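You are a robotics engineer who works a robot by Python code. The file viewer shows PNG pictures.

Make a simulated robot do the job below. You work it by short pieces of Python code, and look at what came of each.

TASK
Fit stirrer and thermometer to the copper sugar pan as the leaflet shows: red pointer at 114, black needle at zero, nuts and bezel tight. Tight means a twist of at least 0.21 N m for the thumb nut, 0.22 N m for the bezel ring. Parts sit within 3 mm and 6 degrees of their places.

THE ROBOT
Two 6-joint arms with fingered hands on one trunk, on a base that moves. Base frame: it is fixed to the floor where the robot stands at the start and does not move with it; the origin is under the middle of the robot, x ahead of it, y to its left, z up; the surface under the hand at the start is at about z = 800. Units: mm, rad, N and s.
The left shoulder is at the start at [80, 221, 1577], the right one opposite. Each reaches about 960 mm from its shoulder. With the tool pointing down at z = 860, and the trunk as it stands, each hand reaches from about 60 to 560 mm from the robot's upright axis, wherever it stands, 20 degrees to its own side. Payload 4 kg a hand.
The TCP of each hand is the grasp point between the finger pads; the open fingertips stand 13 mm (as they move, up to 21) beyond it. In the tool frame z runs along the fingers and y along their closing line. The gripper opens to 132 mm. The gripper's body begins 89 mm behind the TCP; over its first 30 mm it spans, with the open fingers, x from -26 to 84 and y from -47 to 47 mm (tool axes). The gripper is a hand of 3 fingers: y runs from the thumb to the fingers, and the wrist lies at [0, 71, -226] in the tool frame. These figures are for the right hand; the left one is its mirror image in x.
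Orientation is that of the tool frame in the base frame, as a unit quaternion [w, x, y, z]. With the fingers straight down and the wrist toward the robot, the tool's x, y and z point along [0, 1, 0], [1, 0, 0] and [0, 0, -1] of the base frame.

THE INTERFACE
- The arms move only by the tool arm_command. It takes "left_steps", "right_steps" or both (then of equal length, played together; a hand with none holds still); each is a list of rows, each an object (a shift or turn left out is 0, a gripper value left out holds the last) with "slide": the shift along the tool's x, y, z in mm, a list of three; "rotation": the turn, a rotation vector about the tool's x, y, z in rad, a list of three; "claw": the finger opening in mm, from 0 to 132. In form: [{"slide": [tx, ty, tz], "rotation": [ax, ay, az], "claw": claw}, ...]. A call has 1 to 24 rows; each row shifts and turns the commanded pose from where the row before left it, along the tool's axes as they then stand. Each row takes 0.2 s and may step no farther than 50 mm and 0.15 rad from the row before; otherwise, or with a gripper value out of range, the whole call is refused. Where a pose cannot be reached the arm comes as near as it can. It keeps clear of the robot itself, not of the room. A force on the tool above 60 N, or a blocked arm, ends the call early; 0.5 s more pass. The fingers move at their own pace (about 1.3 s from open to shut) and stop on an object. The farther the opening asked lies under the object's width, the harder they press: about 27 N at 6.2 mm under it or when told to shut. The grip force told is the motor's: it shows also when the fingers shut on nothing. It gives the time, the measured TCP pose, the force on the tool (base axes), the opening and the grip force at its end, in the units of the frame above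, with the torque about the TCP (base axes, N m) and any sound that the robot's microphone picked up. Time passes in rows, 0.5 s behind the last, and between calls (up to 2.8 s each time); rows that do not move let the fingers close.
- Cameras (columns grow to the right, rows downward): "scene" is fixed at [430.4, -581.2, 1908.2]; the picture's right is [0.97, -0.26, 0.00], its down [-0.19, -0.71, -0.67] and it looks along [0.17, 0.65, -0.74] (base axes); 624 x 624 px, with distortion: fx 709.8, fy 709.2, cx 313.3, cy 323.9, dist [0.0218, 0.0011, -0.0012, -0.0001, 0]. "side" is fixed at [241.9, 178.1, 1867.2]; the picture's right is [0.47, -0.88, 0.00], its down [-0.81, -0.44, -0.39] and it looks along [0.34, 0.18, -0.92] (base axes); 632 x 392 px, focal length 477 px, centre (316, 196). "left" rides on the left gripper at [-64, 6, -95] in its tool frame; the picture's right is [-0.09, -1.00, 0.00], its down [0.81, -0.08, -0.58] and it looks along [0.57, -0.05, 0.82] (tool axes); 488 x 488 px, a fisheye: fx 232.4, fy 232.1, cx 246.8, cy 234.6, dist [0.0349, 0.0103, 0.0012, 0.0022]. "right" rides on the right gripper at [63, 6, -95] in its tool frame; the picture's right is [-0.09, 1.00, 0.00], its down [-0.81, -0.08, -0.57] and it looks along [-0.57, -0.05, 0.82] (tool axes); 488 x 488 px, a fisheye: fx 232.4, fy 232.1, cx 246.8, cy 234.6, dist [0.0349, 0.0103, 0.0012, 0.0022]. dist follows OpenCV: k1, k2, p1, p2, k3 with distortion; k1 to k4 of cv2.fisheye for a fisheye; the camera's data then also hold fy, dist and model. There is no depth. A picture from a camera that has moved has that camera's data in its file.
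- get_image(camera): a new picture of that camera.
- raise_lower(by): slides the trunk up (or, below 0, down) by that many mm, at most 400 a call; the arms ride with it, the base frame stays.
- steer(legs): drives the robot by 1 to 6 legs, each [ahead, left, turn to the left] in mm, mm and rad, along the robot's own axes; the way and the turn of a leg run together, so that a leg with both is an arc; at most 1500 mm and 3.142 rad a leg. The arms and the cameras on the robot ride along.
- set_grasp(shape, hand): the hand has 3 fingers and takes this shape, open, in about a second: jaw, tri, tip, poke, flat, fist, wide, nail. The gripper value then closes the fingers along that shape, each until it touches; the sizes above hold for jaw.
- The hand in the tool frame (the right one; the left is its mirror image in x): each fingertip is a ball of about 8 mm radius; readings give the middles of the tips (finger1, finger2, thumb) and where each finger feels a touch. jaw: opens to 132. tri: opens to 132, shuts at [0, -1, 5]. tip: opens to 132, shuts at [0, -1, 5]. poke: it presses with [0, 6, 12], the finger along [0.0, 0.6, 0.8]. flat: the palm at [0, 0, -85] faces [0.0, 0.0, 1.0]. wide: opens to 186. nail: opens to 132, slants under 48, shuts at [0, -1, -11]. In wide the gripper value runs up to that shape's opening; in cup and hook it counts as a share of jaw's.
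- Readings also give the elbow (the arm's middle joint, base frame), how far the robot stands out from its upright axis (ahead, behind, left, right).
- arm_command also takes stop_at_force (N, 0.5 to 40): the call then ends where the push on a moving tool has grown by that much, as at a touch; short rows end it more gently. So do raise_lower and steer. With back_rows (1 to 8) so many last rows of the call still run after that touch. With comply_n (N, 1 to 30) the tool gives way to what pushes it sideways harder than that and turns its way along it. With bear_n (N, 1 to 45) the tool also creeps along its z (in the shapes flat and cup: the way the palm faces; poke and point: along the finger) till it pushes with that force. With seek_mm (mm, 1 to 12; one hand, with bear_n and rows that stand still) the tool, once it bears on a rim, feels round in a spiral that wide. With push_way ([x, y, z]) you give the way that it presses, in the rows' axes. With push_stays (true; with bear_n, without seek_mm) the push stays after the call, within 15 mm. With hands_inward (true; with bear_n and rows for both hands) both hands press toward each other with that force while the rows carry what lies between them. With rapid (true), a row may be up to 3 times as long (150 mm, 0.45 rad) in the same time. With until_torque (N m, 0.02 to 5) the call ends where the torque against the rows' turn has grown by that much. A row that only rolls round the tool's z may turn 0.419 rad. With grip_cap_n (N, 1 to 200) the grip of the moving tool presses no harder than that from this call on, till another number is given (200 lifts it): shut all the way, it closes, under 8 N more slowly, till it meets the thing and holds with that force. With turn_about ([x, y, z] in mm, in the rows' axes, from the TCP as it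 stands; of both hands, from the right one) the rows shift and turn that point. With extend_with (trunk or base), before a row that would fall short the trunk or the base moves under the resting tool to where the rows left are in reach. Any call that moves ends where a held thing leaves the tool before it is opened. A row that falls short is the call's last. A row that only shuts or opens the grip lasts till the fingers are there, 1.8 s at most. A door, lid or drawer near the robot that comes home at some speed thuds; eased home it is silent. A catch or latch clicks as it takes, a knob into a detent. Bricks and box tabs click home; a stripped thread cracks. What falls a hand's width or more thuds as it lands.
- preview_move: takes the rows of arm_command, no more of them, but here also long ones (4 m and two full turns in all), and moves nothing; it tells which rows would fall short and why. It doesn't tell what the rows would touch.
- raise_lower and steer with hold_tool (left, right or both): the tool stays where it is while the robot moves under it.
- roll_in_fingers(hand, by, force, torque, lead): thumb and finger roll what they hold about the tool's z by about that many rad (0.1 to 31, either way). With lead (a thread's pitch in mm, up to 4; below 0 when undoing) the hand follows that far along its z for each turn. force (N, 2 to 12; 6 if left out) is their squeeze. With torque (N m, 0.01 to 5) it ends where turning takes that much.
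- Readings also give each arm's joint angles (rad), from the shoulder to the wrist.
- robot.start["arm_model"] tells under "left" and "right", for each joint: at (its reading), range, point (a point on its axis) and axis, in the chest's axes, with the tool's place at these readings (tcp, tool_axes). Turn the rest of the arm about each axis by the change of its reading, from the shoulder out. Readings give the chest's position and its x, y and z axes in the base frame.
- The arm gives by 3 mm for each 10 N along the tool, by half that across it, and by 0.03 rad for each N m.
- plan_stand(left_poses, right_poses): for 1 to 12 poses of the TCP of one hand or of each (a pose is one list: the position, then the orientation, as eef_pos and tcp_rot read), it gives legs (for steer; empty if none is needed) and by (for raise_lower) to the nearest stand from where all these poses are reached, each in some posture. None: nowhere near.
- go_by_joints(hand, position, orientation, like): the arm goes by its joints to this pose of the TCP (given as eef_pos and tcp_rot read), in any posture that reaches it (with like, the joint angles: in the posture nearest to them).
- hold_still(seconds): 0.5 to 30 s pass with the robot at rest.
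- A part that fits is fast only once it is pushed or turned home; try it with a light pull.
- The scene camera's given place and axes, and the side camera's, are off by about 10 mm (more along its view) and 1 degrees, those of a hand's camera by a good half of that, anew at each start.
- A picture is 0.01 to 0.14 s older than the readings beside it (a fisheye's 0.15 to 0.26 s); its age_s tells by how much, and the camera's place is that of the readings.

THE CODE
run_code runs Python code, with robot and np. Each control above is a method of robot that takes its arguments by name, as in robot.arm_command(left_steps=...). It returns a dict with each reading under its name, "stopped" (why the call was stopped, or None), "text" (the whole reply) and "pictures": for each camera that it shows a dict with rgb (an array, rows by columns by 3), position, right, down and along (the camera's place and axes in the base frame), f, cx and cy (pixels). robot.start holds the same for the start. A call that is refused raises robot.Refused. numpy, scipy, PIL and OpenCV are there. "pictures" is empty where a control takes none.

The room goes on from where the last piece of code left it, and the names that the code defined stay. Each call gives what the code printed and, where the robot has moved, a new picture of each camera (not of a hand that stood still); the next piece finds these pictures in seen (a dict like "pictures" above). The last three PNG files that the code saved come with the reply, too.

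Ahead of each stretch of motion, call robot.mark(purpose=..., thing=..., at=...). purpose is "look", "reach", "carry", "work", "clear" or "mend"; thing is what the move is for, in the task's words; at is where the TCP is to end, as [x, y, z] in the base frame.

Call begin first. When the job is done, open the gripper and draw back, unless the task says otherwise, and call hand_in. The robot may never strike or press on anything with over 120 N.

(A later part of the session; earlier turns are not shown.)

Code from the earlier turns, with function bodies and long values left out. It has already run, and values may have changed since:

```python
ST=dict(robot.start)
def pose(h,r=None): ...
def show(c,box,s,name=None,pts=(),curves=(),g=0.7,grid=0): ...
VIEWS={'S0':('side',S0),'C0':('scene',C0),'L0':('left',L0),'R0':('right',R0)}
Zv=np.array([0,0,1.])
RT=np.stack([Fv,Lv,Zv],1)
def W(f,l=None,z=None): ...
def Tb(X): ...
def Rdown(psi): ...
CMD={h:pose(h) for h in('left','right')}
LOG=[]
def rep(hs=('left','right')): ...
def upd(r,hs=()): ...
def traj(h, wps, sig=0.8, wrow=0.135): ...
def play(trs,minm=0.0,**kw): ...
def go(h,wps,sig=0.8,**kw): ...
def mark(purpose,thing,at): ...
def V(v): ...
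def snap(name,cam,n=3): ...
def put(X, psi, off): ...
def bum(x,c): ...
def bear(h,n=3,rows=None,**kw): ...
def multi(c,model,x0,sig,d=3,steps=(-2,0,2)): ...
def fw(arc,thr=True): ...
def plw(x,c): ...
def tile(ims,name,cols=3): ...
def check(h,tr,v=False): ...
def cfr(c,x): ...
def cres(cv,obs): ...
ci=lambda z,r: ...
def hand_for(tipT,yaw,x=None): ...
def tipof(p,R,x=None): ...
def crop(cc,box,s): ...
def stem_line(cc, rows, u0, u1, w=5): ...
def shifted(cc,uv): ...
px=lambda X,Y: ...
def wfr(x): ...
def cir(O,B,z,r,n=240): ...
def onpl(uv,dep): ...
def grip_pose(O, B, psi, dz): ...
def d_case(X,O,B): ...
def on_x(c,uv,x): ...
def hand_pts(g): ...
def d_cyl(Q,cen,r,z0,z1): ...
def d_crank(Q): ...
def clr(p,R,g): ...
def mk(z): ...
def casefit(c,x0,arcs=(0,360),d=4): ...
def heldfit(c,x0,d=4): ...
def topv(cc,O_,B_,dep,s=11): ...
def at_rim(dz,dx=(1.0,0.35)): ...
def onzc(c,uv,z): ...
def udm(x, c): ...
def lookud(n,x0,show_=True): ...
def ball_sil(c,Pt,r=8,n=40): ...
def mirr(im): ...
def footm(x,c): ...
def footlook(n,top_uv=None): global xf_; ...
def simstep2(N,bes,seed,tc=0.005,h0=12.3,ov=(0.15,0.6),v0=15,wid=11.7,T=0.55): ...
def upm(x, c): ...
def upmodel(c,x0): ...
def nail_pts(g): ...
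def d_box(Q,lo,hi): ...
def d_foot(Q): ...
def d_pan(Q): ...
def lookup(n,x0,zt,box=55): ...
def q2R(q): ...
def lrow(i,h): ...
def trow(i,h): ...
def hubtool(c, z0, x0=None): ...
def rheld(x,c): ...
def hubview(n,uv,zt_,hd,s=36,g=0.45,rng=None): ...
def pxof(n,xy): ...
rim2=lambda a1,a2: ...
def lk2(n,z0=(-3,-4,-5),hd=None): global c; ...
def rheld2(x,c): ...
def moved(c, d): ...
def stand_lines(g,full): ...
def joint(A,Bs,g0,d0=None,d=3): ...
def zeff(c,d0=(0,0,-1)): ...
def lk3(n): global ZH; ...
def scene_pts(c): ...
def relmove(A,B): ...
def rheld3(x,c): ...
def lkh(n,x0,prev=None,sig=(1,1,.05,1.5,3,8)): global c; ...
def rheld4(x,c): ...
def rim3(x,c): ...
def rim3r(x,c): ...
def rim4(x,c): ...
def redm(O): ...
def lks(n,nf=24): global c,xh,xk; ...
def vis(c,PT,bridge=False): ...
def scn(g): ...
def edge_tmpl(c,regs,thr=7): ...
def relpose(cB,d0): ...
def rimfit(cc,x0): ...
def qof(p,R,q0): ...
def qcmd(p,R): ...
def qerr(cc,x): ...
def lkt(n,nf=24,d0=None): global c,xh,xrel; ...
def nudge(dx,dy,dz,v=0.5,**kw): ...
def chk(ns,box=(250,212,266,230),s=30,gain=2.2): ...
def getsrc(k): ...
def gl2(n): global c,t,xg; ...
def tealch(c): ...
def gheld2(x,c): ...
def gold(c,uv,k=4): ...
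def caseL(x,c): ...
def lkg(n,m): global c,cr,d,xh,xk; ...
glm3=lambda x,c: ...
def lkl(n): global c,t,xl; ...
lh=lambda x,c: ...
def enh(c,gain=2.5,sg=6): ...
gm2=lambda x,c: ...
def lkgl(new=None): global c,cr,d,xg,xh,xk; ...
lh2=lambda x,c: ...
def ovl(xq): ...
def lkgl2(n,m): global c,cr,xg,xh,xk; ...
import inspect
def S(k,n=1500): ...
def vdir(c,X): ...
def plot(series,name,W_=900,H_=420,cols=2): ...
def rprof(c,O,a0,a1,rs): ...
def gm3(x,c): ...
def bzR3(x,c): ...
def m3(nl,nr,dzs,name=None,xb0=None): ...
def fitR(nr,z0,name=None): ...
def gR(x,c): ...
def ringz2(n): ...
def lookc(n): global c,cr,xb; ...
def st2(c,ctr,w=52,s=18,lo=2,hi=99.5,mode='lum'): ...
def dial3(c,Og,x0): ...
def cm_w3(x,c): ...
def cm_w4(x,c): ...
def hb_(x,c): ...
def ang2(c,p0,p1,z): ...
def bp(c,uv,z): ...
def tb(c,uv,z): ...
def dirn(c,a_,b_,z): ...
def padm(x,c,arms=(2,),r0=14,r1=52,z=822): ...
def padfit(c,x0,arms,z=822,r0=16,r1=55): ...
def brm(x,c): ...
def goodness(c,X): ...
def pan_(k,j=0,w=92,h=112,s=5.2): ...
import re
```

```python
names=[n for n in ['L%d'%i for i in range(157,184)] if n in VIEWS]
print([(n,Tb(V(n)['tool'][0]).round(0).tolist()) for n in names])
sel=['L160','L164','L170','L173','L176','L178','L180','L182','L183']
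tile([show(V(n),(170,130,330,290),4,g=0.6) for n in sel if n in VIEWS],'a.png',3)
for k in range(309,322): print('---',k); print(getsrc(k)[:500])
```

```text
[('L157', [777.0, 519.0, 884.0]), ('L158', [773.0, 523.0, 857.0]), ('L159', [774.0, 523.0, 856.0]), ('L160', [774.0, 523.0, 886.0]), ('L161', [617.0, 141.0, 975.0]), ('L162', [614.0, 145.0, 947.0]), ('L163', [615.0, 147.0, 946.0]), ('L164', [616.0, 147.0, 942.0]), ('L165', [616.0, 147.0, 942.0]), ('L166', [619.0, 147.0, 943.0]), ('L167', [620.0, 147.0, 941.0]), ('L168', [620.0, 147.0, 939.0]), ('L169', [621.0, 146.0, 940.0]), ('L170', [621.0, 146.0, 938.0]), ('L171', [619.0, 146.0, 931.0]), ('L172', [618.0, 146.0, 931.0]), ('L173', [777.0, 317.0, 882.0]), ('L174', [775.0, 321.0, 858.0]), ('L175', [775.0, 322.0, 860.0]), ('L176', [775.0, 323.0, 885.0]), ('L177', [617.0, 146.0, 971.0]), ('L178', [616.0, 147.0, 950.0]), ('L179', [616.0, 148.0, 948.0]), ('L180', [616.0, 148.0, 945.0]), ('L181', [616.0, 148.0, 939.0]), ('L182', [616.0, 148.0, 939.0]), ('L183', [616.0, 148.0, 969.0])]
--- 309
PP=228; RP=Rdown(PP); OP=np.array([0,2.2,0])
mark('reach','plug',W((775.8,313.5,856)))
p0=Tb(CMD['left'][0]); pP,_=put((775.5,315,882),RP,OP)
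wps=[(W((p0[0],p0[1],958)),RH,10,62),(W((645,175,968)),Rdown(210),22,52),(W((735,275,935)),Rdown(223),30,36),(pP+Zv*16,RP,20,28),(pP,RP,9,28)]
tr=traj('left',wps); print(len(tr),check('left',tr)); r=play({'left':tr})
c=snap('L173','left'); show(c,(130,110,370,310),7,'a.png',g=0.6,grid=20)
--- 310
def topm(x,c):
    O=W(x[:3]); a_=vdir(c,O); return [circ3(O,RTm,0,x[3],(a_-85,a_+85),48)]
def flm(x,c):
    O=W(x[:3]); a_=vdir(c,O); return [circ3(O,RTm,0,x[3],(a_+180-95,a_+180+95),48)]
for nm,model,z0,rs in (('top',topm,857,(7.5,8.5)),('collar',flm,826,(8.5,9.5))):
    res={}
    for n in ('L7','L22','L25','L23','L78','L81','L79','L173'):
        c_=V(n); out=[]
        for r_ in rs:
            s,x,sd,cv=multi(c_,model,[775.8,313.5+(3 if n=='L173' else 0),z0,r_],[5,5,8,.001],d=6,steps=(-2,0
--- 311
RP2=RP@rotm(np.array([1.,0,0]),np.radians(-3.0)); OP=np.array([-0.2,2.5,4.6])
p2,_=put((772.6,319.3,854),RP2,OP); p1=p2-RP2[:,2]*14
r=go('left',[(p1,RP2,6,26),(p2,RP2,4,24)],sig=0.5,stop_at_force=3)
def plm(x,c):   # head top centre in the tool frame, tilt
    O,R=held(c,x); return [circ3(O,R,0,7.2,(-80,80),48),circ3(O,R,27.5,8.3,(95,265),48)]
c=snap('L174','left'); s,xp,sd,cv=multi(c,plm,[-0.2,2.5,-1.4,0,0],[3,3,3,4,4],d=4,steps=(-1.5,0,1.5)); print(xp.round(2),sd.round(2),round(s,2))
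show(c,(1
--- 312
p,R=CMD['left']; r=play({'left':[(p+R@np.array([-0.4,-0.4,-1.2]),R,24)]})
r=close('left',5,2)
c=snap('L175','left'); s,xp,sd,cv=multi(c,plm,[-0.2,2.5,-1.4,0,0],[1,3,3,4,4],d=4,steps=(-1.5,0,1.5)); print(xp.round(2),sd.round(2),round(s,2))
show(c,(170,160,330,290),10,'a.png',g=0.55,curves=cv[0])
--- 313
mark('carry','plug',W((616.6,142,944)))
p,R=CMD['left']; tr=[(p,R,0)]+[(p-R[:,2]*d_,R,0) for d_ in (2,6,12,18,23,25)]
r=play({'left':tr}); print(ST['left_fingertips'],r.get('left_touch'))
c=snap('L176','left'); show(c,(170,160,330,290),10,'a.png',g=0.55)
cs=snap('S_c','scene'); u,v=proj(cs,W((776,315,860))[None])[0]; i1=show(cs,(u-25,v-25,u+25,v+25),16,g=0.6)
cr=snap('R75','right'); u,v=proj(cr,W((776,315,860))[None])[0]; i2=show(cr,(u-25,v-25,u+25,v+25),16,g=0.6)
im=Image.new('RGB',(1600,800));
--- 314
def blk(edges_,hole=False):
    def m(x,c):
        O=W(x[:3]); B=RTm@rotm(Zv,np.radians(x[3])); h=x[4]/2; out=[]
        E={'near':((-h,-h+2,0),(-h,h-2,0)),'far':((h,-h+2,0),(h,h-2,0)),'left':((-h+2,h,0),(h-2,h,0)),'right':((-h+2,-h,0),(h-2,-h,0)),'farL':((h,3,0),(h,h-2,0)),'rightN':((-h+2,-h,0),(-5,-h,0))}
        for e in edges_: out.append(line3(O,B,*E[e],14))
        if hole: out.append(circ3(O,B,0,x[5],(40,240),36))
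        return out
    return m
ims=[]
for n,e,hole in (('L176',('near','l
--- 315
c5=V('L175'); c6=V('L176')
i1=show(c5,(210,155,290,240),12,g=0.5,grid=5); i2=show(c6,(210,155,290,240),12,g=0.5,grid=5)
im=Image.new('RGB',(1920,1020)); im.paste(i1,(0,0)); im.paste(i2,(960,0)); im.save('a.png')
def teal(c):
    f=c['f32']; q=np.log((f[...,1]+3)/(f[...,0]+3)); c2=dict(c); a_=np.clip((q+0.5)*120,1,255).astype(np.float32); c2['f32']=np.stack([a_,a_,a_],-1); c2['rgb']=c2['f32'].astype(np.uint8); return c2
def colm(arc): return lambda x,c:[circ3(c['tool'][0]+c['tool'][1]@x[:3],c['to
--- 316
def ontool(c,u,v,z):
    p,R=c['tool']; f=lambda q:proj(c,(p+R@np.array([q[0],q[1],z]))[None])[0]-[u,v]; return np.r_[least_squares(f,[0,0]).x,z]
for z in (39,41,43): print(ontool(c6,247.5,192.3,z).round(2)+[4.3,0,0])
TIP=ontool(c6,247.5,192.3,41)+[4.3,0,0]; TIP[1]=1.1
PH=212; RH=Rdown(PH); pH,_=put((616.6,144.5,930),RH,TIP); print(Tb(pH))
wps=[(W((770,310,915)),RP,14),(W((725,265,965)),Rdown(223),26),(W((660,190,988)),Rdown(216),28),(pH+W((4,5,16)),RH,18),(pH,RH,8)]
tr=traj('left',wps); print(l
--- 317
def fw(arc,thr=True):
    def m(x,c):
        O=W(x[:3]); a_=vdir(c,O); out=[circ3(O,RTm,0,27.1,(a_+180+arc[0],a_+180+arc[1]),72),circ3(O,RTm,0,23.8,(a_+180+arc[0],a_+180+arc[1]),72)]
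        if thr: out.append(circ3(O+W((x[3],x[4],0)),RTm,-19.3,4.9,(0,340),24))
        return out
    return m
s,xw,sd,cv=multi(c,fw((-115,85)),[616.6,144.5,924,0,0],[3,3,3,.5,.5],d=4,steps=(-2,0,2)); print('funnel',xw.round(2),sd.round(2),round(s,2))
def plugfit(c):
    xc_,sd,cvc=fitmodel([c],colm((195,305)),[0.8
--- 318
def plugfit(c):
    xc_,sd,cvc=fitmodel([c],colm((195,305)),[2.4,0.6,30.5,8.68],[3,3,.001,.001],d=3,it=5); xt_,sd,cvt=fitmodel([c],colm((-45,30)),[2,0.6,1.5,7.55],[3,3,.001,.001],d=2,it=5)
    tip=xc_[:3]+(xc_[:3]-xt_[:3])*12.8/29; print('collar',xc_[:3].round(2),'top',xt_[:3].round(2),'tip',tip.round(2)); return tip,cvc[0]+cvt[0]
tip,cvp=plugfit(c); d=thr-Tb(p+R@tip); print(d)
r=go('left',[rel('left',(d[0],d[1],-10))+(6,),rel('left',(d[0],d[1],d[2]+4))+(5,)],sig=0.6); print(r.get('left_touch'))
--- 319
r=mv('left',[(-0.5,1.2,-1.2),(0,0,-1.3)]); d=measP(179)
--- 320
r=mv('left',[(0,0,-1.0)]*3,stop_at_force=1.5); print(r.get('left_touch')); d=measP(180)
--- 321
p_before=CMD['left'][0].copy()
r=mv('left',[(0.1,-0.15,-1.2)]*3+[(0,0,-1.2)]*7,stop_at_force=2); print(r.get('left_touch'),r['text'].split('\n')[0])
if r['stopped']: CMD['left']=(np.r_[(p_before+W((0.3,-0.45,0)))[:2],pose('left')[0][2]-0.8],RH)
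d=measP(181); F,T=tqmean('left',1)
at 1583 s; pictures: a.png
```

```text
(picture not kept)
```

```python
for i in range(476,489):
    for hh in ('left','right'):
        p=Tb(np.array(LOG[i][hh+'_eef_pos']))
        if abs(p[0]-617)<60 and -40<p[1]<110 and p[2]<1000: print(hh,end=' '); lrow(i,hh)
print()
for i,e in enumerate(LOG):
    for h in ('left','right'):
        if h+'_wrist_force' in e and abs(e[h+'_wrist_force'][2])>9: print(h,end=' '); lrow(i,h)
print()
for i in range(44,52): lrow(i,'left')
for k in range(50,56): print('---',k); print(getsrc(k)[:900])
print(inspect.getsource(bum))
```

```text
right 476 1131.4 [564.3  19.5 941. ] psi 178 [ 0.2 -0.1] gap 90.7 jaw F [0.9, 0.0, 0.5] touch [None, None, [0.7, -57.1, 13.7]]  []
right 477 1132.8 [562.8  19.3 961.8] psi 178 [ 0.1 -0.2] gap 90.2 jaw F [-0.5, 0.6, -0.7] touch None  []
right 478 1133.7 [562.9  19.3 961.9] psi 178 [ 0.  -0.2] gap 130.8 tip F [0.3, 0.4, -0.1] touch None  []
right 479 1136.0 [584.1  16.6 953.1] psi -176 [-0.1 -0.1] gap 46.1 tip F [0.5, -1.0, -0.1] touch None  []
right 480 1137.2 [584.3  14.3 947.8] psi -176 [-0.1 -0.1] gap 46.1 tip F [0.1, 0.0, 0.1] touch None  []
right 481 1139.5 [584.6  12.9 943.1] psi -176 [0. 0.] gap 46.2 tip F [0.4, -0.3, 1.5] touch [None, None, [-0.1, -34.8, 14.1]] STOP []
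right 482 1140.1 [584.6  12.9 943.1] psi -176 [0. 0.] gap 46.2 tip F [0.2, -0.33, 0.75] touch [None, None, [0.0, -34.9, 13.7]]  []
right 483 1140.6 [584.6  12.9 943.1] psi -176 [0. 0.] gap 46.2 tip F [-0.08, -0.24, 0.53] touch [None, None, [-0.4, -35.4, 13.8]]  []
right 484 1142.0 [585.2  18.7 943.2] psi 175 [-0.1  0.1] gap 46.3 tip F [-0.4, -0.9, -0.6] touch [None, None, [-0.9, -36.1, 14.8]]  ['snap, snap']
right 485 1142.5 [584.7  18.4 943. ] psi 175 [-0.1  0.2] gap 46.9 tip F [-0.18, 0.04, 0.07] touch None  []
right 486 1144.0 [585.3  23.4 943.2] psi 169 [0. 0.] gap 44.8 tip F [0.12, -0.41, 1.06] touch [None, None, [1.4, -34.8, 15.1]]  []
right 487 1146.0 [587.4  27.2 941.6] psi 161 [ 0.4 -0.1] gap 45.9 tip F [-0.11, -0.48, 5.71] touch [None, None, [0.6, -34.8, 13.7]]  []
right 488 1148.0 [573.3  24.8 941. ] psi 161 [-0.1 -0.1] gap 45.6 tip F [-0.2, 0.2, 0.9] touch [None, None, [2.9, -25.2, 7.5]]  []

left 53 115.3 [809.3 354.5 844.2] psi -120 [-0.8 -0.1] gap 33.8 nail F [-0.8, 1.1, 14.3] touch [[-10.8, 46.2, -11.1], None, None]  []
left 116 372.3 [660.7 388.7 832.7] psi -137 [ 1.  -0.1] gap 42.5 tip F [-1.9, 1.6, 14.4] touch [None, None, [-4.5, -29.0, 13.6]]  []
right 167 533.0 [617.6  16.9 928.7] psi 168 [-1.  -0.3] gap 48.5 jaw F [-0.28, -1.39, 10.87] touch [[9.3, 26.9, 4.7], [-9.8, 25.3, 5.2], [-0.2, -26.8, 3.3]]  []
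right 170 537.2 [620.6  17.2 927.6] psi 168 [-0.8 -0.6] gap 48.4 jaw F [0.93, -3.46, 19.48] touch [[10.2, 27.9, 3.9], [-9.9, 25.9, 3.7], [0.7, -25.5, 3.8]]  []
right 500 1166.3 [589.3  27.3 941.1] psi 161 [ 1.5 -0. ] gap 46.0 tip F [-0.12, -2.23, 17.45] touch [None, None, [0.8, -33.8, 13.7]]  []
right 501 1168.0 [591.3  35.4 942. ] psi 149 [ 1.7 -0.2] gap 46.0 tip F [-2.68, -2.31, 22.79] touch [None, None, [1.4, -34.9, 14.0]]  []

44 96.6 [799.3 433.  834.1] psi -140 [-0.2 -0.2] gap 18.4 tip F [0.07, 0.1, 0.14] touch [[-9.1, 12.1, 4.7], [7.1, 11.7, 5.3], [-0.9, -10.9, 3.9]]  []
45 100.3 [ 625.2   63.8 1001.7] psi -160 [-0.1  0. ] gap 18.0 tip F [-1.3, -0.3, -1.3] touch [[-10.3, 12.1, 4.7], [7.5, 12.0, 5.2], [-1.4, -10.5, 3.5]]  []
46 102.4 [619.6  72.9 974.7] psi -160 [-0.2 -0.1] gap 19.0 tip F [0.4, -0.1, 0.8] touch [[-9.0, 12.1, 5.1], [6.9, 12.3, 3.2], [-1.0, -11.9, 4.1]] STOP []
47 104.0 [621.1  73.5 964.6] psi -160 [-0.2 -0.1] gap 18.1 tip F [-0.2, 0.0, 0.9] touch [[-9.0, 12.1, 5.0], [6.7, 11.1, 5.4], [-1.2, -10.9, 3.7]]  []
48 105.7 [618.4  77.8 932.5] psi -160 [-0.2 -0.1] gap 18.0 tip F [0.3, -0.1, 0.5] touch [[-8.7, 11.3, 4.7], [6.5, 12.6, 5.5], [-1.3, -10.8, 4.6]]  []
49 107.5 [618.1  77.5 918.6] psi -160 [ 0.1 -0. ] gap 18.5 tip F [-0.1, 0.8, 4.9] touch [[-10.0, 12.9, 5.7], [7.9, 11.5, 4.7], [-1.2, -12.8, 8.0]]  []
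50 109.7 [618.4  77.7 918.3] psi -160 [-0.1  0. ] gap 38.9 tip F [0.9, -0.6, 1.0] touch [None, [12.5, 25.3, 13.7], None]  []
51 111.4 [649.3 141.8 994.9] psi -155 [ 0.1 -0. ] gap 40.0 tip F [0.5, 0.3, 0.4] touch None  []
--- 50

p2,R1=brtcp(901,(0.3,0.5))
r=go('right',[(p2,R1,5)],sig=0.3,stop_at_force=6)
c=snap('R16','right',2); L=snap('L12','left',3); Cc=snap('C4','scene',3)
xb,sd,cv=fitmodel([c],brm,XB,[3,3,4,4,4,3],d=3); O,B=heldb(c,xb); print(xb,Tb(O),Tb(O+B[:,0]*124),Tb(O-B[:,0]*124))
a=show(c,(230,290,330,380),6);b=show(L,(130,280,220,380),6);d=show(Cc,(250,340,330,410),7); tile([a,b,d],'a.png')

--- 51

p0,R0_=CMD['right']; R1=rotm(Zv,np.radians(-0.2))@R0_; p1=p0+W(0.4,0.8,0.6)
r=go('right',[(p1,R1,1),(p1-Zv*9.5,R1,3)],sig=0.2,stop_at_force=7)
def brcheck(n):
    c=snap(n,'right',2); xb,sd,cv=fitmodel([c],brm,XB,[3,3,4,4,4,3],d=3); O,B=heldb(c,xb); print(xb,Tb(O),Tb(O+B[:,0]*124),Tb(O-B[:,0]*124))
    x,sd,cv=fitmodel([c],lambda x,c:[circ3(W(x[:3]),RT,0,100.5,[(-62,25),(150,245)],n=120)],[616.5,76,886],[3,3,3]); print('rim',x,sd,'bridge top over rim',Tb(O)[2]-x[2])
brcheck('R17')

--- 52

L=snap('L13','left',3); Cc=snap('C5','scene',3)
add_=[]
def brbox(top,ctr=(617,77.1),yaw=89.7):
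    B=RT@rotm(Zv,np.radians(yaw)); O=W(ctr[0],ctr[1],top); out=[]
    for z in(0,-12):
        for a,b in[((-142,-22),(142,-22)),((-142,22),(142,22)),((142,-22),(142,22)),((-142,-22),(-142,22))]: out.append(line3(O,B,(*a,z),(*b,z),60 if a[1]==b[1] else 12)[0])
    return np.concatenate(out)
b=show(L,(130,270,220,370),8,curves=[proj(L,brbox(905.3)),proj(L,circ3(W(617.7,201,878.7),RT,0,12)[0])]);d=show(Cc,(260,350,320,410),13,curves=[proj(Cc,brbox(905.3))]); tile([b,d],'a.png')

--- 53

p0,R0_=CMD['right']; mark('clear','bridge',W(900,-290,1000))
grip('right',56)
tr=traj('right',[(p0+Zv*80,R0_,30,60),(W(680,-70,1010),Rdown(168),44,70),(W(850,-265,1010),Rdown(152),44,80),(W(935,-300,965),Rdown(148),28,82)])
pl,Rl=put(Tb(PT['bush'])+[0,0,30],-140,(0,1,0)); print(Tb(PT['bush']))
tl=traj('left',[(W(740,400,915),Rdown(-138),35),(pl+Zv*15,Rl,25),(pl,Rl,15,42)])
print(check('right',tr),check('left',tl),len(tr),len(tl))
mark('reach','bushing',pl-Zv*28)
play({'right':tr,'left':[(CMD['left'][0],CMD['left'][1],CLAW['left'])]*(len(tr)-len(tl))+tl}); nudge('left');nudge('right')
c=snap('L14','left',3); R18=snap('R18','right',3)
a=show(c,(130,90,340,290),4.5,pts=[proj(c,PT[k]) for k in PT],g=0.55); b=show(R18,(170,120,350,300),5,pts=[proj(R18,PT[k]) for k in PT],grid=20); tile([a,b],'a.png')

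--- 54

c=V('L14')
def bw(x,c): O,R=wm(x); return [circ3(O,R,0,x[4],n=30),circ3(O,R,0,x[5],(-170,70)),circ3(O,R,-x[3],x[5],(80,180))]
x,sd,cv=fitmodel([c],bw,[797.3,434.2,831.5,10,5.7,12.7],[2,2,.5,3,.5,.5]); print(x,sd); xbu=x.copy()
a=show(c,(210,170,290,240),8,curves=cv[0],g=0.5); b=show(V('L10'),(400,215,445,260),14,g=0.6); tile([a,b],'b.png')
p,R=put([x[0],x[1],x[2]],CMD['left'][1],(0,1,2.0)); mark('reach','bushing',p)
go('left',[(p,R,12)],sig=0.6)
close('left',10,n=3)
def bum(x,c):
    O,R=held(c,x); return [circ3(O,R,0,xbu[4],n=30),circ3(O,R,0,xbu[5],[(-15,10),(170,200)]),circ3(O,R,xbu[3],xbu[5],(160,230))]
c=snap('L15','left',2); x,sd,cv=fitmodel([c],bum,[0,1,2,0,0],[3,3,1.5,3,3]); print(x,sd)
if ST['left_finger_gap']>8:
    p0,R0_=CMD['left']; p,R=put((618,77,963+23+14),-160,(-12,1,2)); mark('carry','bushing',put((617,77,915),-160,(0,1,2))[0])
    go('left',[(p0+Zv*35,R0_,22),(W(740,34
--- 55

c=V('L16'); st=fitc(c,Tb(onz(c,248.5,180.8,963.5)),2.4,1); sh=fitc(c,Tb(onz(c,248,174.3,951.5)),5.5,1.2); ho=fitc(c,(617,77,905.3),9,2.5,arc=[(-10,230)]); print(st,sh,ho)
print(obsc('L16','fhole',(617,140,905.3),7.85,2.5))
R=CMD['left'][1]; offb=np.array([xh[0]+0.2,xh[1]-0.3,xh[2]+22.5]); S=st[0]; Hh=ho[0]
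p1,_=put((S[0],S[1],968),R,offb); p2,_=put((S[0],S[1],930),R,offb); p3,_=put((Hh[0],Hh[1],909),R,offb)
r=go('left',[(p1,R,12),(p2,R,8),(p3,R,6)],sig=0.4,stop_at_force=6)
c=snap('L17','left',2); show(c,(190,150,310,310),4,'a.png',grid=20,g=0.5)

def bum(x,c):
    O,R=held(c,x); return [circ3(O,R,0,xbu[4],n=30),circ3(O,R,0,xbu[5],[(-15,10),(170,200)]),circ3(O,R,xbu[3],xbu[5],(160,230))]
at 1583 s; pictures: none, as the robot has not moved
```

```python
RH=Rdown(212); TH=np.array([0,-9,12.])
pH,_=put((616.6,144.0,939+14),RH,TH); print(Tb(pH))
trR=traj('right',[(W([622,10,1022]),Rdown(140),22,40),(W([638,-70,1032]),Rdown(162),36,70),(W([645,-150,1032]),Rdown(178),32,100)],0.7)
trL=traj('left',[(W([575,185,992]),Rdown(214),18,20),(pH+Zv*14,RH,16,0),(pH,RH,8,0)],0.7)
trL=[(CMD['left'][0],CMD['left'][1],g) for g in (60,50,40)]+[(p,R,min(g,30)) for p,R,g in trL]
n=max(len(trL),len(trR))
for i in range(n):
    a_=trL[min(i,len(trL)-1)]; b_=trR[min(i,len(trR)-1)]
    A=a_[0]+hand_pts(a_[2])*[-1,1,1]@a_[1].T; B=b_[0]+hand_pts(b_[2])@b_[1].T
    wl=a_[0]+a_[1]@np.array([0,71,-226.]); wr_=b_[0]+b_[1]@np.array([0,71,-226.])
    dk=lambda Q:np.min([d_cyl(Q,[617,80],10.5,900,967),d_cyl(Q,[617,41],9.5,952,981),d_cyl(Q,[616.6,142],8,900,939),d_cyl(Q,[617.7,201],13,900,924)],0).min()-8
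    print(i,Tb(a_[0]).round(0),Tb(b_[0]).round(0),round(np.linalg.norm(A[:,None]-B[None],axis=-1).min()),round(np.linalg.norm(wl-wr_)),round(dk(A@RT)),round(dk(B@RT)))
print(check('left',trL),check('right',trR))
mark('reach','plug',pH-Zv*14)
r=play({'left':trL,'right':trR},minm=0.04,grip_cap_n=8); print(r['stopped'],ST['left_fingertips'])
c=snap('L364','left',8); cr=snap('R_385','right',8)
show(c,(160,100,340,280),8,'a.png',g=0.6,grid=20)
```

```text
[608.97 139.23 965.  ]
0 [535. 238. 995.] [ 617.   37. 1008.] 150 141 86 18
1 [535. 238. 995.] [ 619.   24. 1015.] 159 154 86 21
2 [535. 238. 995.] [ 624.    2. 1022.] 177 177 87 28
3 [537. 235. 995.] [ 629.  -25. 1026.] 200 205 85 43
4 [545. 224. 994.] [ 635.  -55. 1030.] 219 229 76 67
5 [556. 210. 993.] [ 639.  -86. 1032.] 238 251 66 98
6 [567. 195. 992.] [ 642. -119. 1032.] 259 274 59 133
7 [578. 181. 990.] [ 644. -143. 1032.] 273 288 55 160
8 [588. 168. 987.] [ 645. -150. 1032.] 268 284 43 168
9 [597. 155. 983.] [ 645. -150. 1032.] 255 271 34 168
10 [605. 144. 979.] [ 645. -150. 1032.] 244 261 28 168
11 [609. 140. 973.] [ 645. -150. 1032.] 240 258 22 168
12 [609. 139. 967.] [ 645. -150. 1032.] 240 259 16 168
13 [609. 139. 965.] [ 645. -150. 1032.] 240 259 14 168
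0.35173181564736344 0.058409225347759275
left T [608.5 138.8 964.1] psi -148.1 tilt 0.3 d_cmd [-0.5 -0.5 -0.9] 0.3 deg F [ 0.4 -0.5  0.1] Tq [-0.04  0.01  0.01] gap 0.0 grip 8.2
right T [ 647.5 -150.9 1030.2] psi 178.0 tilt 0.2 d_cmd [ 2.5 -0.9 -1.8] 0.2 deg F [ 0.   0.3 -0.3] Tq [ 0.01 -0.   -0.03] gap 101.2 grip 0.0
None [[-12.7, 2.7, 5.3], [11.9, 3.5, 4.8], [0.2, -6.5, 3.1]]
at 1586 s; pictures: scene, right, left, side, a.png
```

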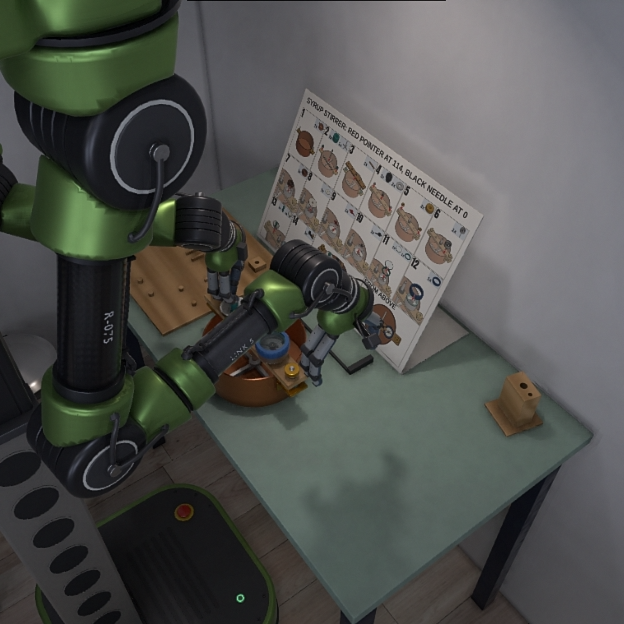

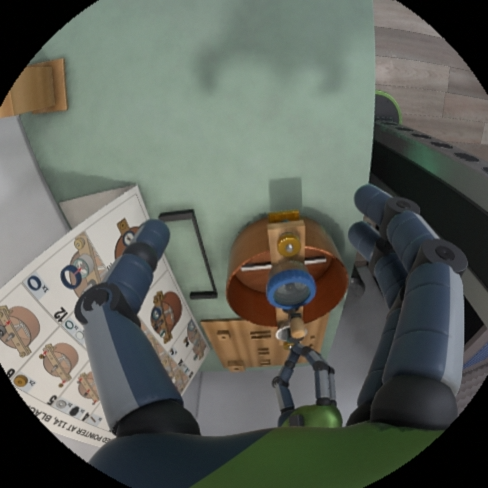

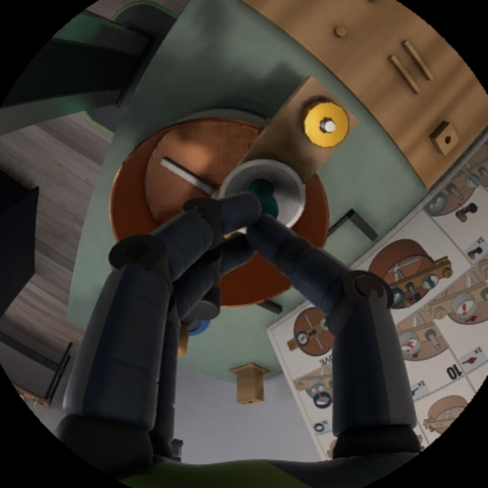

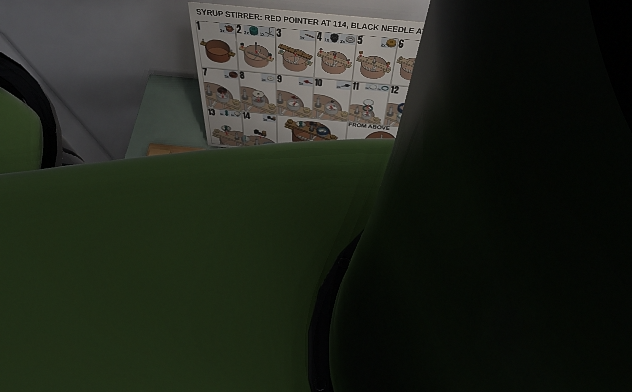

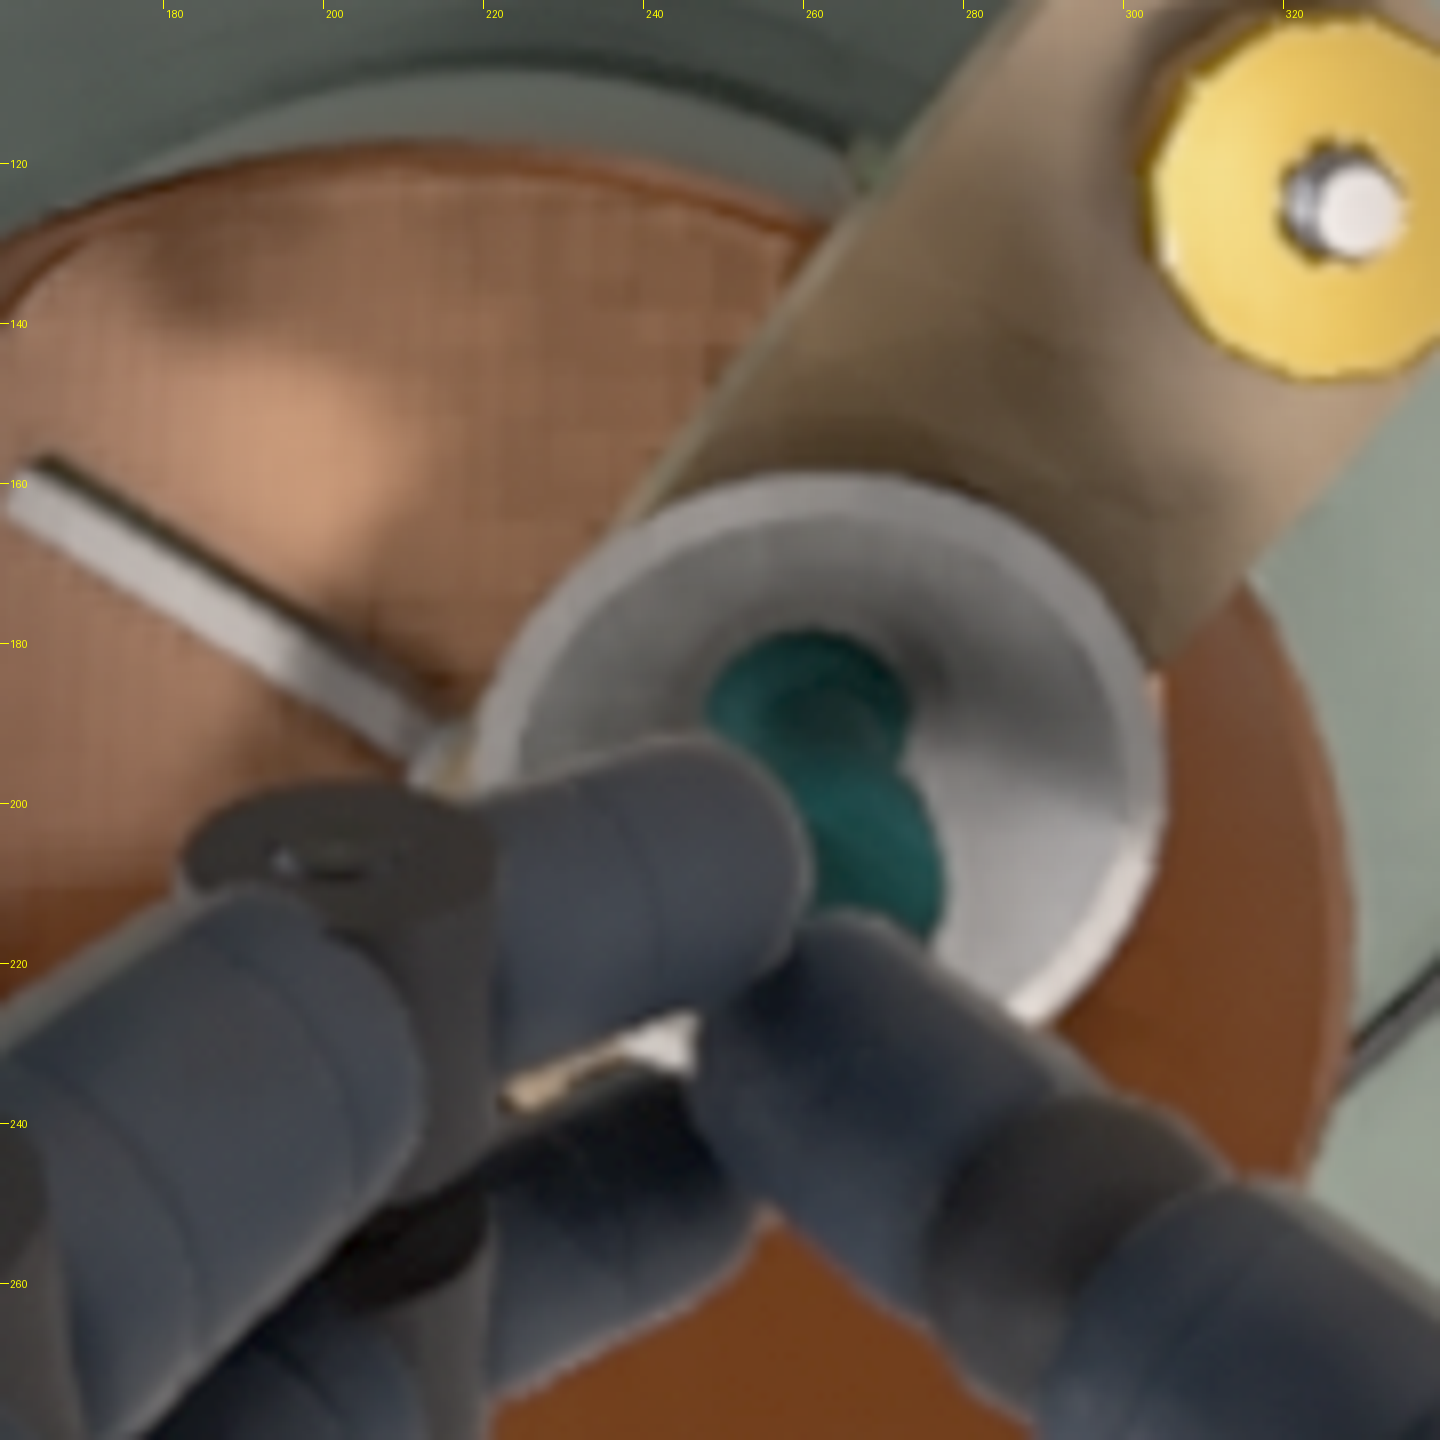

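```python
s,xw,sd,cv=multi(c,fw((-100,70),False),[616.6,144,925],[3,3,1.5],d=4,steps=(-2,0,2)); p,R=CMD['left']; print('funnel',xw.round(2),sd.round(2),'tool',((W(xw[:3])-p)@R).round(2))
ft=(W(xw[:3])-p)@R; d=R@np.array([ft[0]-0.2,ft[1]+7.3,0]); print(Tb(d).round(2)); assert np.linalg.norm(d)<6
ztop=xw[2]+14.5; z1=ztop+11.1+2.5
mark('work','plug',np.r_[(p+d)[:2],z1-4])
r=go('left',[(p+d-Zv*4,R,4),(np.r_[(p+d)[:2],z1],R,4)],sig=0.3,stop_at_force=3); print(r.get('left_touch'))
r=bear('left',5,rows=[{}]*3)
t=r.get('left_touch')
if t and t[2] and abs(t[2][0])<4 and t[2][2]>9:
    r=bear('left',14,rows=[{}]*6); print(r['text'].split('\n')[0],r.get('heard'))
c=snap('L365','left',8); show(c,(160,100,340,280),8,'a.png',g=0.6,grid=20)
```

```text
funnel [616.83 143.24 926.27] [0.13 0.09 0.49] tool [ 0.77 -8.79 38.73]
[1.56 0.31 0.  ]
left T [610.5 138.7 952.7] psi -148.1 tilt 0.3 d_cmd [-0.  -0.8 -1.7] 0.3 deg F [ 0.3 -0.4  0.7] Tq [ 0.02  0.02 -0.03] gap 0.0 grip 8.2
None
left T [611.2 139.2 951. ] psi -148.1 tilt 0.4 d_cmd [ 0.7 -0.4  0. ] 0.4 deg F [-0.3  0.7  4.8] Tq [0.07 0.01 0.03] gap 0.0 grip 8.3
[[-11.3, 2.5, 5.3], [12.2, 1.8, 4.6], [-0.3, -3.8, 1.7]] [None, None, [-1.3, -2.9, 8.9]] [-0.1, 0.29, 2.53]
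at 1589 s; pictures: scene, left, side, a.png
```

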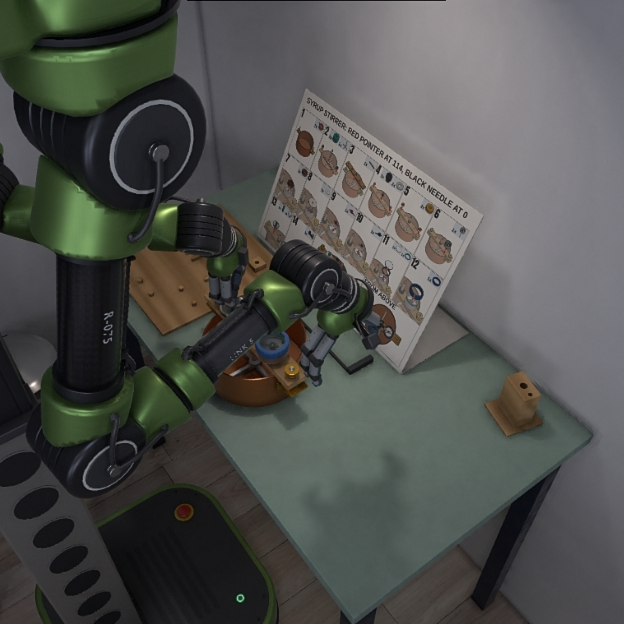

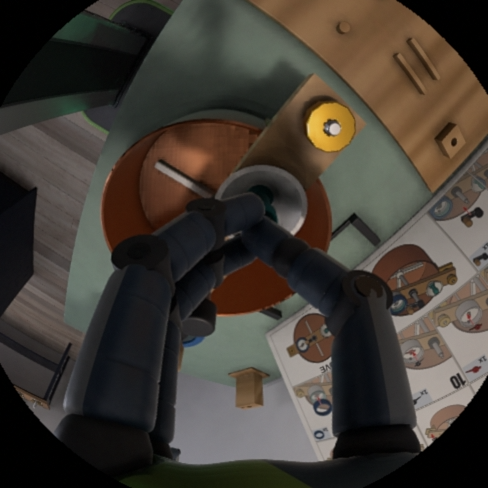

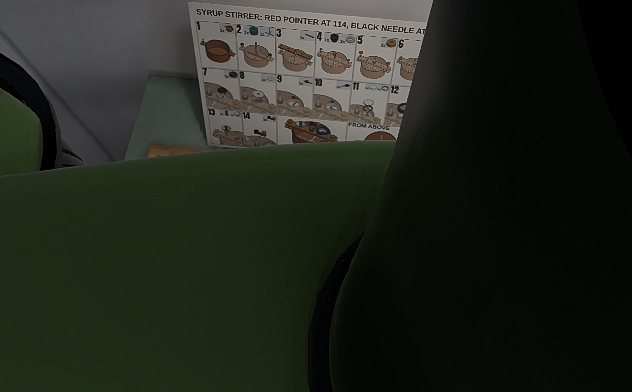

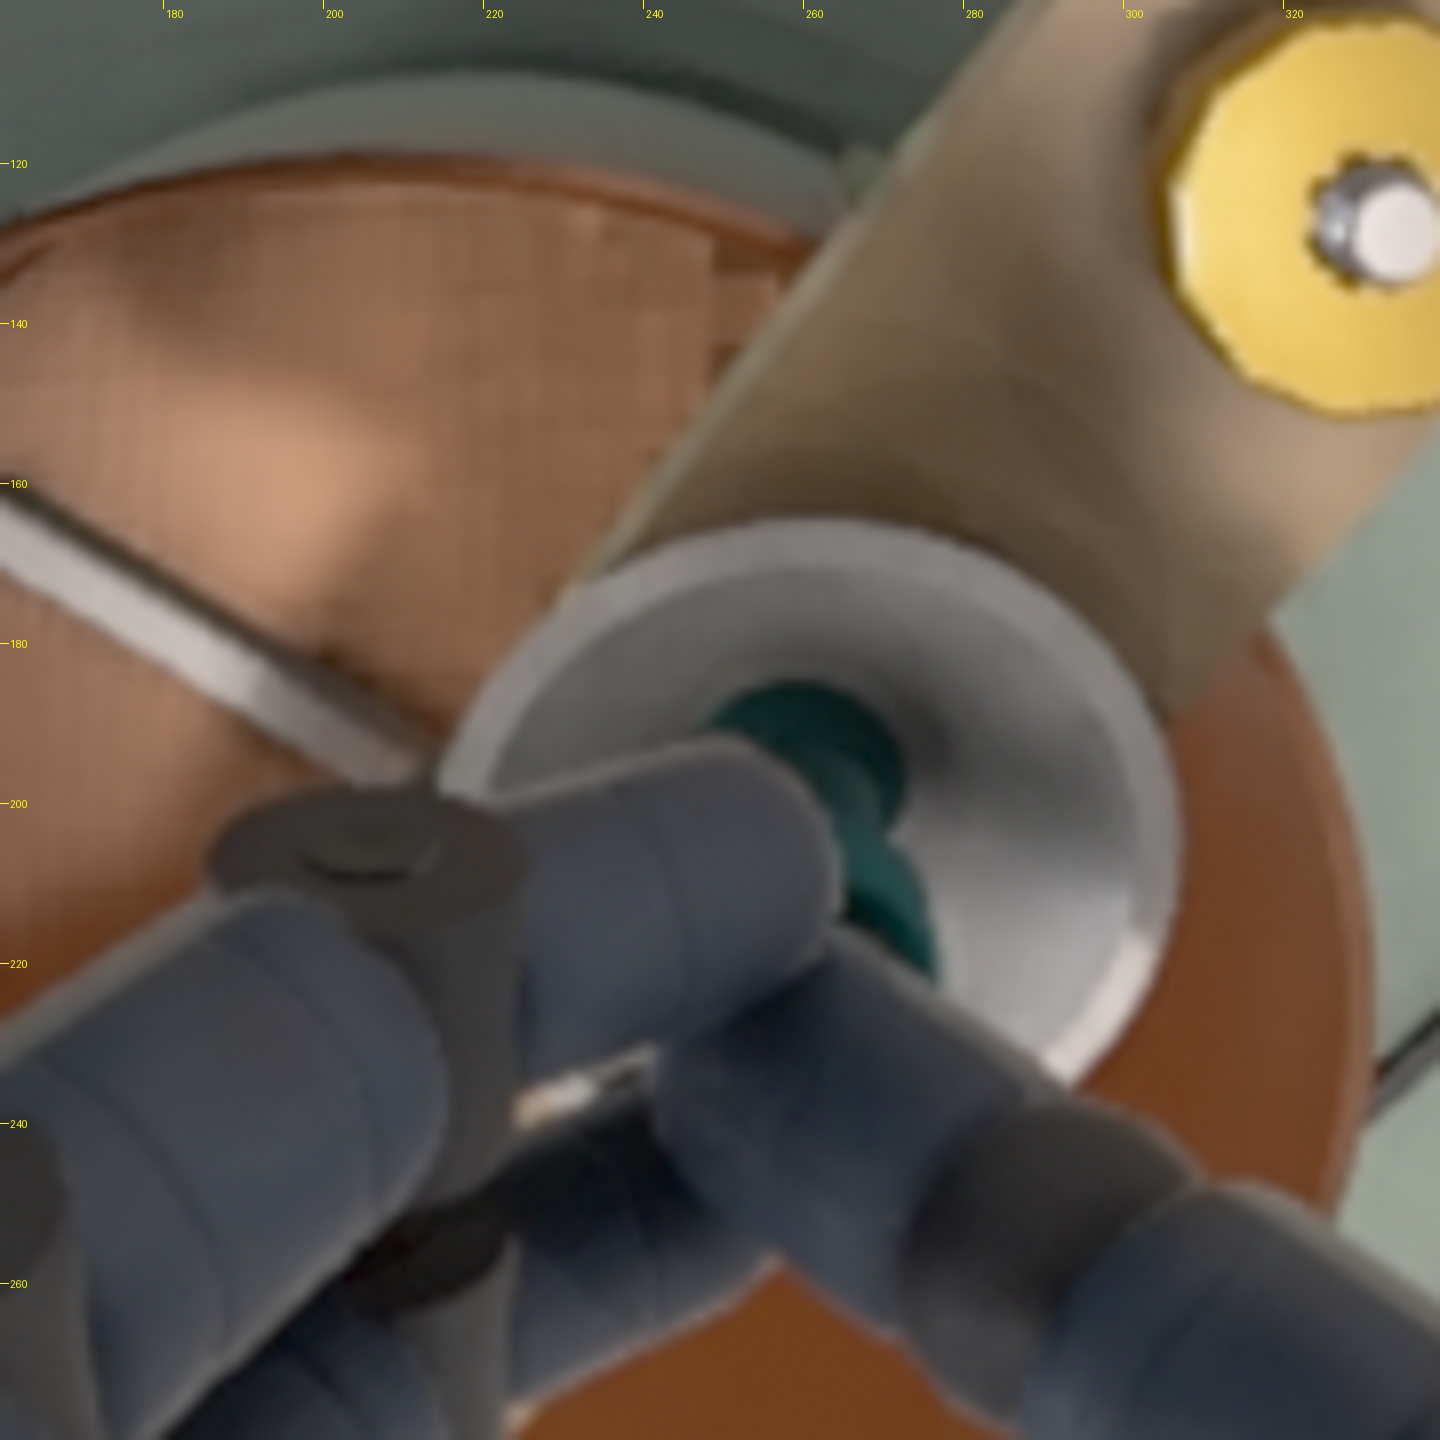

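```python
p,R=CMD['left']
r=upd(robot.arm_command(left_steps=[{'slide':[0,-1.2,0]}]*4+[{}]*4,bear_n=12)); q=p+R@np.array([0,-4.8,0]); q[2]=pose('left')[0][2]; CMD['left']=(q,R); rep(('left',))
print(ST['left_fingertips'],r.get('left_touch'),r.get('left_mean force'),[ (k,v) for k,v in r.items() if 'sound' in k or 'hear' in k])
c=snap('L366','left',8); show(c,(160,100,340,280),8,'a.png',g=0.6,grid=20)
```

```text
left T [613.  141.6 951.1] psi -148.1 tilt 0.4 d_cmd [-1.6 -0.5  0. ] 0.4 deg F [-2.3  0.1 12.4] Tq [0.05 0.01 0.02] gap 0.0 grip 8.3
[[-12.0, 2.7, 4.9], [11.8, 2.9, 4.6], [-0.1, -1.8, 0.7]] [None, None, [-0.7, -0.1, 8.5]] [-2.0, -0.93, 11.26] []
at 1590 s; pictures: scene, side, a.png
```

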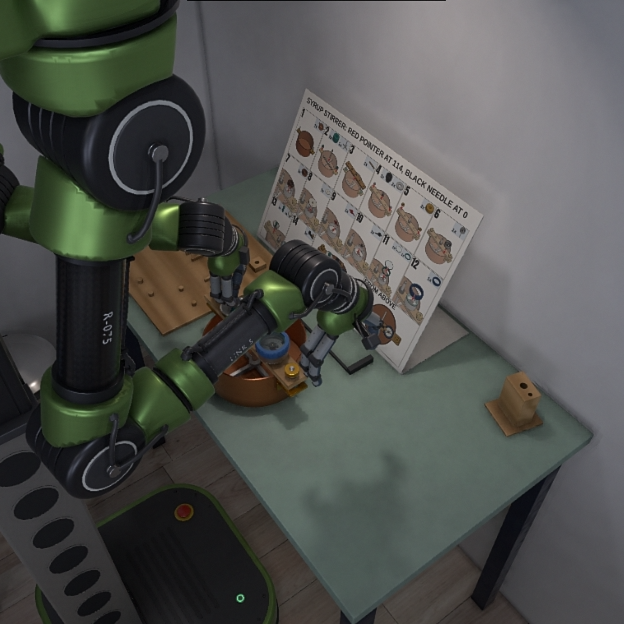

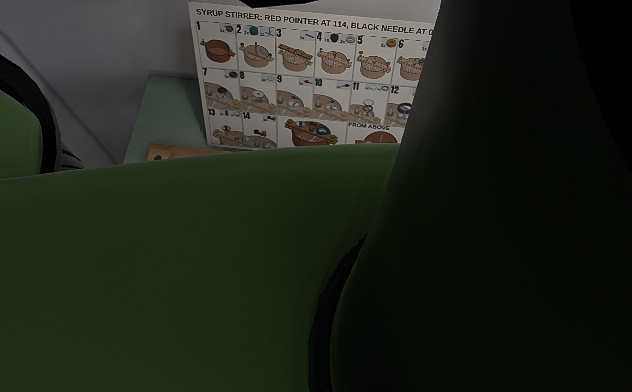

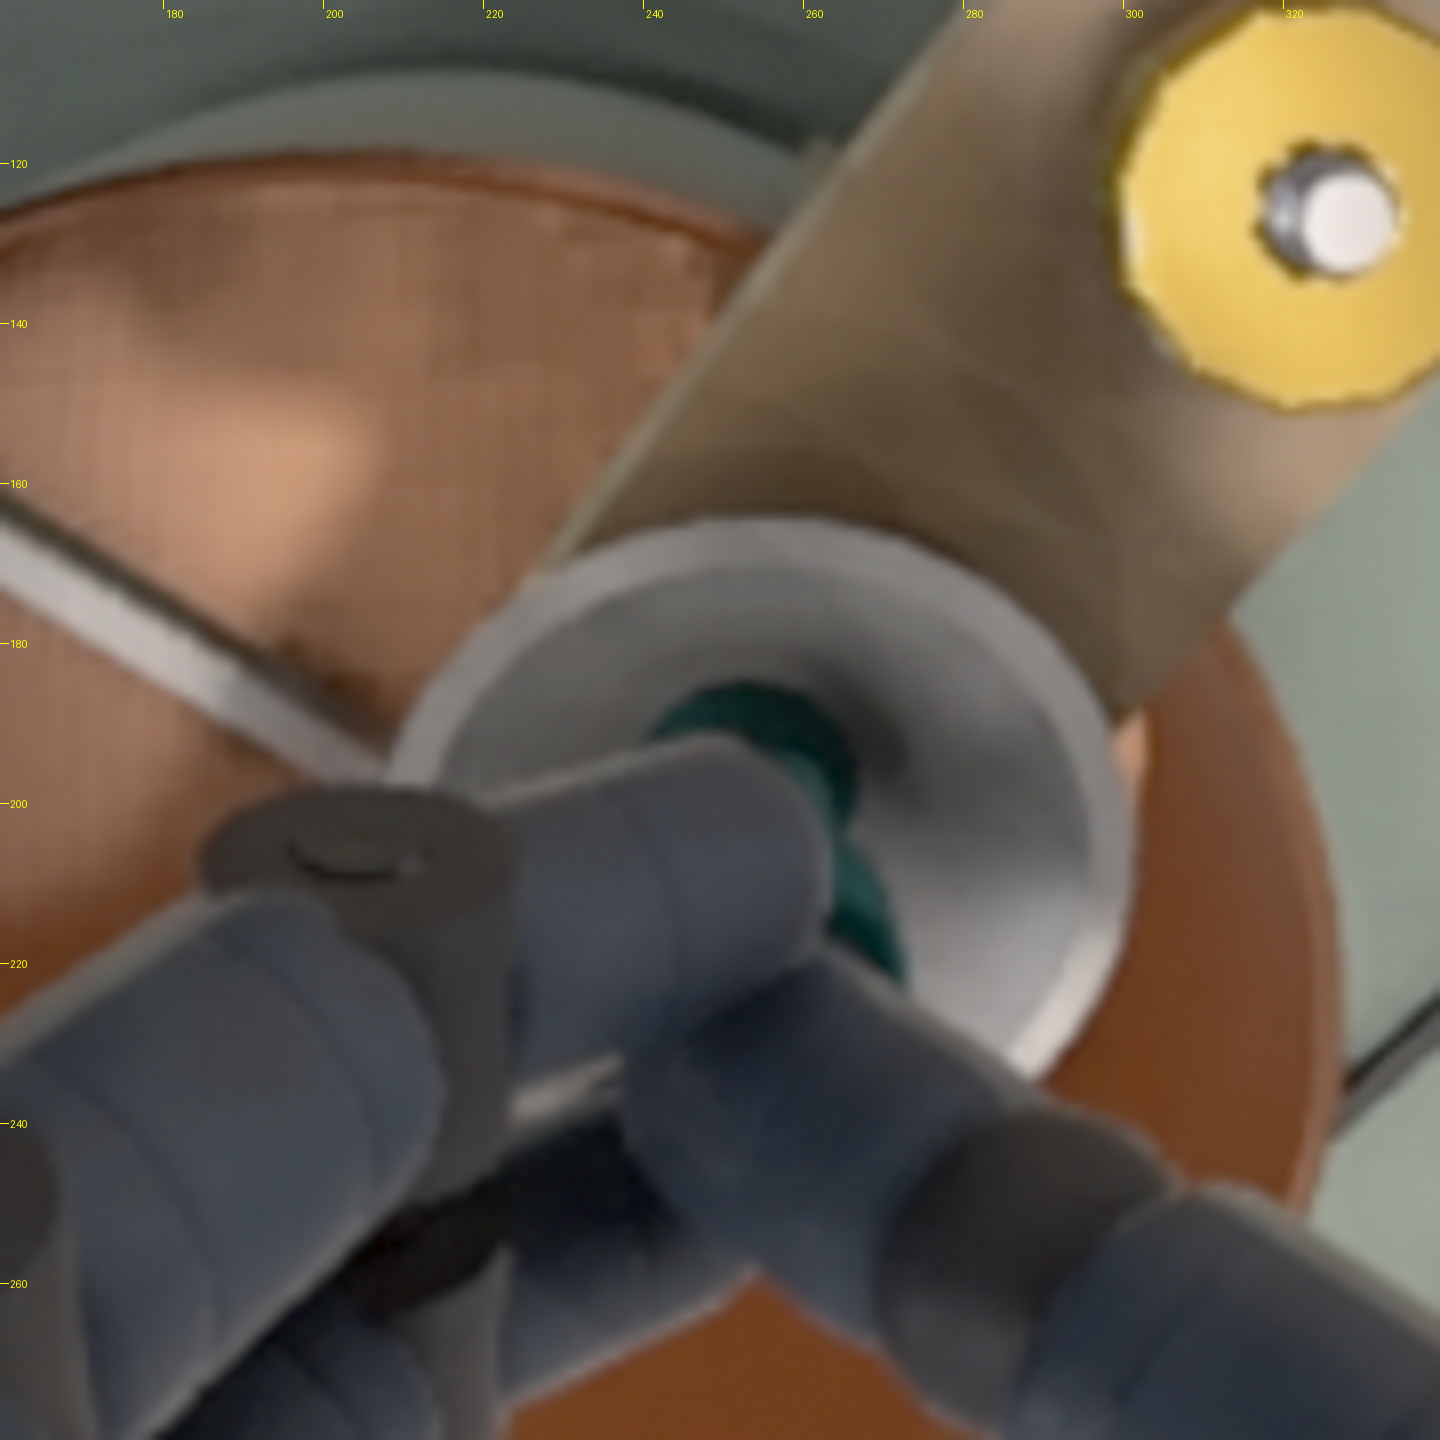

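```python
p,R=CMD['left']; p=p-Zv*2.5; CMD['left']=(p,R)
mark('clear','plug',W(530,260,1020))
q=p+R@np.array([0,3.5,0])
r=go('left',[(q+Zv*6,R,2.5,0),(q+Zv*14,R,6,0),(q+Zv*32+R@np.array([0,-4,0]),R,9,50)],sig=0.4)
c=snap('L367','left',12); cr=snap('R_386','right',16)
s,xw_,sd,cv=multi(c,fw((-180,175),False),[616.8,143.5,926],[3,3,2],d=3,steps=(-1.5,0,1.5)); print('funnel',xw_.round(2))
s,xq,sd,cvq=multi(c,plw,[xw_[0],xw_[1],xw_[2]+14,0,0],[2,2,.5,2,2],d=3,steps=(0,)); print('plug',xq.round(2),(xq[:3]-xw_[:3]).round(2))
c0=V('L183'); s,xw0,sd,cv0=multi(c0,fw((-180,175),False),[616.8,144.5,925],[3,3,2],d=3,steps=(-1.5,0,1.5)); s,xq0,sd,cvq0=multi(c0,plw,[xw0[0],xw0[1],xw0[2]+14,0,0],[2,2,.5,2,2],d=3,steps=(0,)); print('before',xw0.round(2),xq0.round(2),(xq0[:3]-xw0[:3]).round(2))
tile([show(c,(180,110,330,260),6,g=0.6,curves=cv[0]+cvq[0]),show(c0,(180,110,330,260),6,g=0.6,curves=cv0[0]+cvq0[0])],'a.png',2)
```

```text
left T [614.  140.5 977.2] psi -148.1 tilt 0.2 d_cmd [-1.1 -1.8 -3.4] 0.2 deg F [ 0.1 -0.3 -0.8] Tq [ 0.01 -0.   -0.01] gap 48.0 grip 0.0
funnel [616.78 143.58 928.28]
plug [617.62 144.46 942.26  -1.5   -0.87] [ 0.84  0.89 13.98]
before [616.96 145.28 926.73] [617.45 145.57 940.75  -0.89   0.05] [ 0.49  0.29 14.01]
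at 1592 s; pictures: scene, left, side, a.png
```

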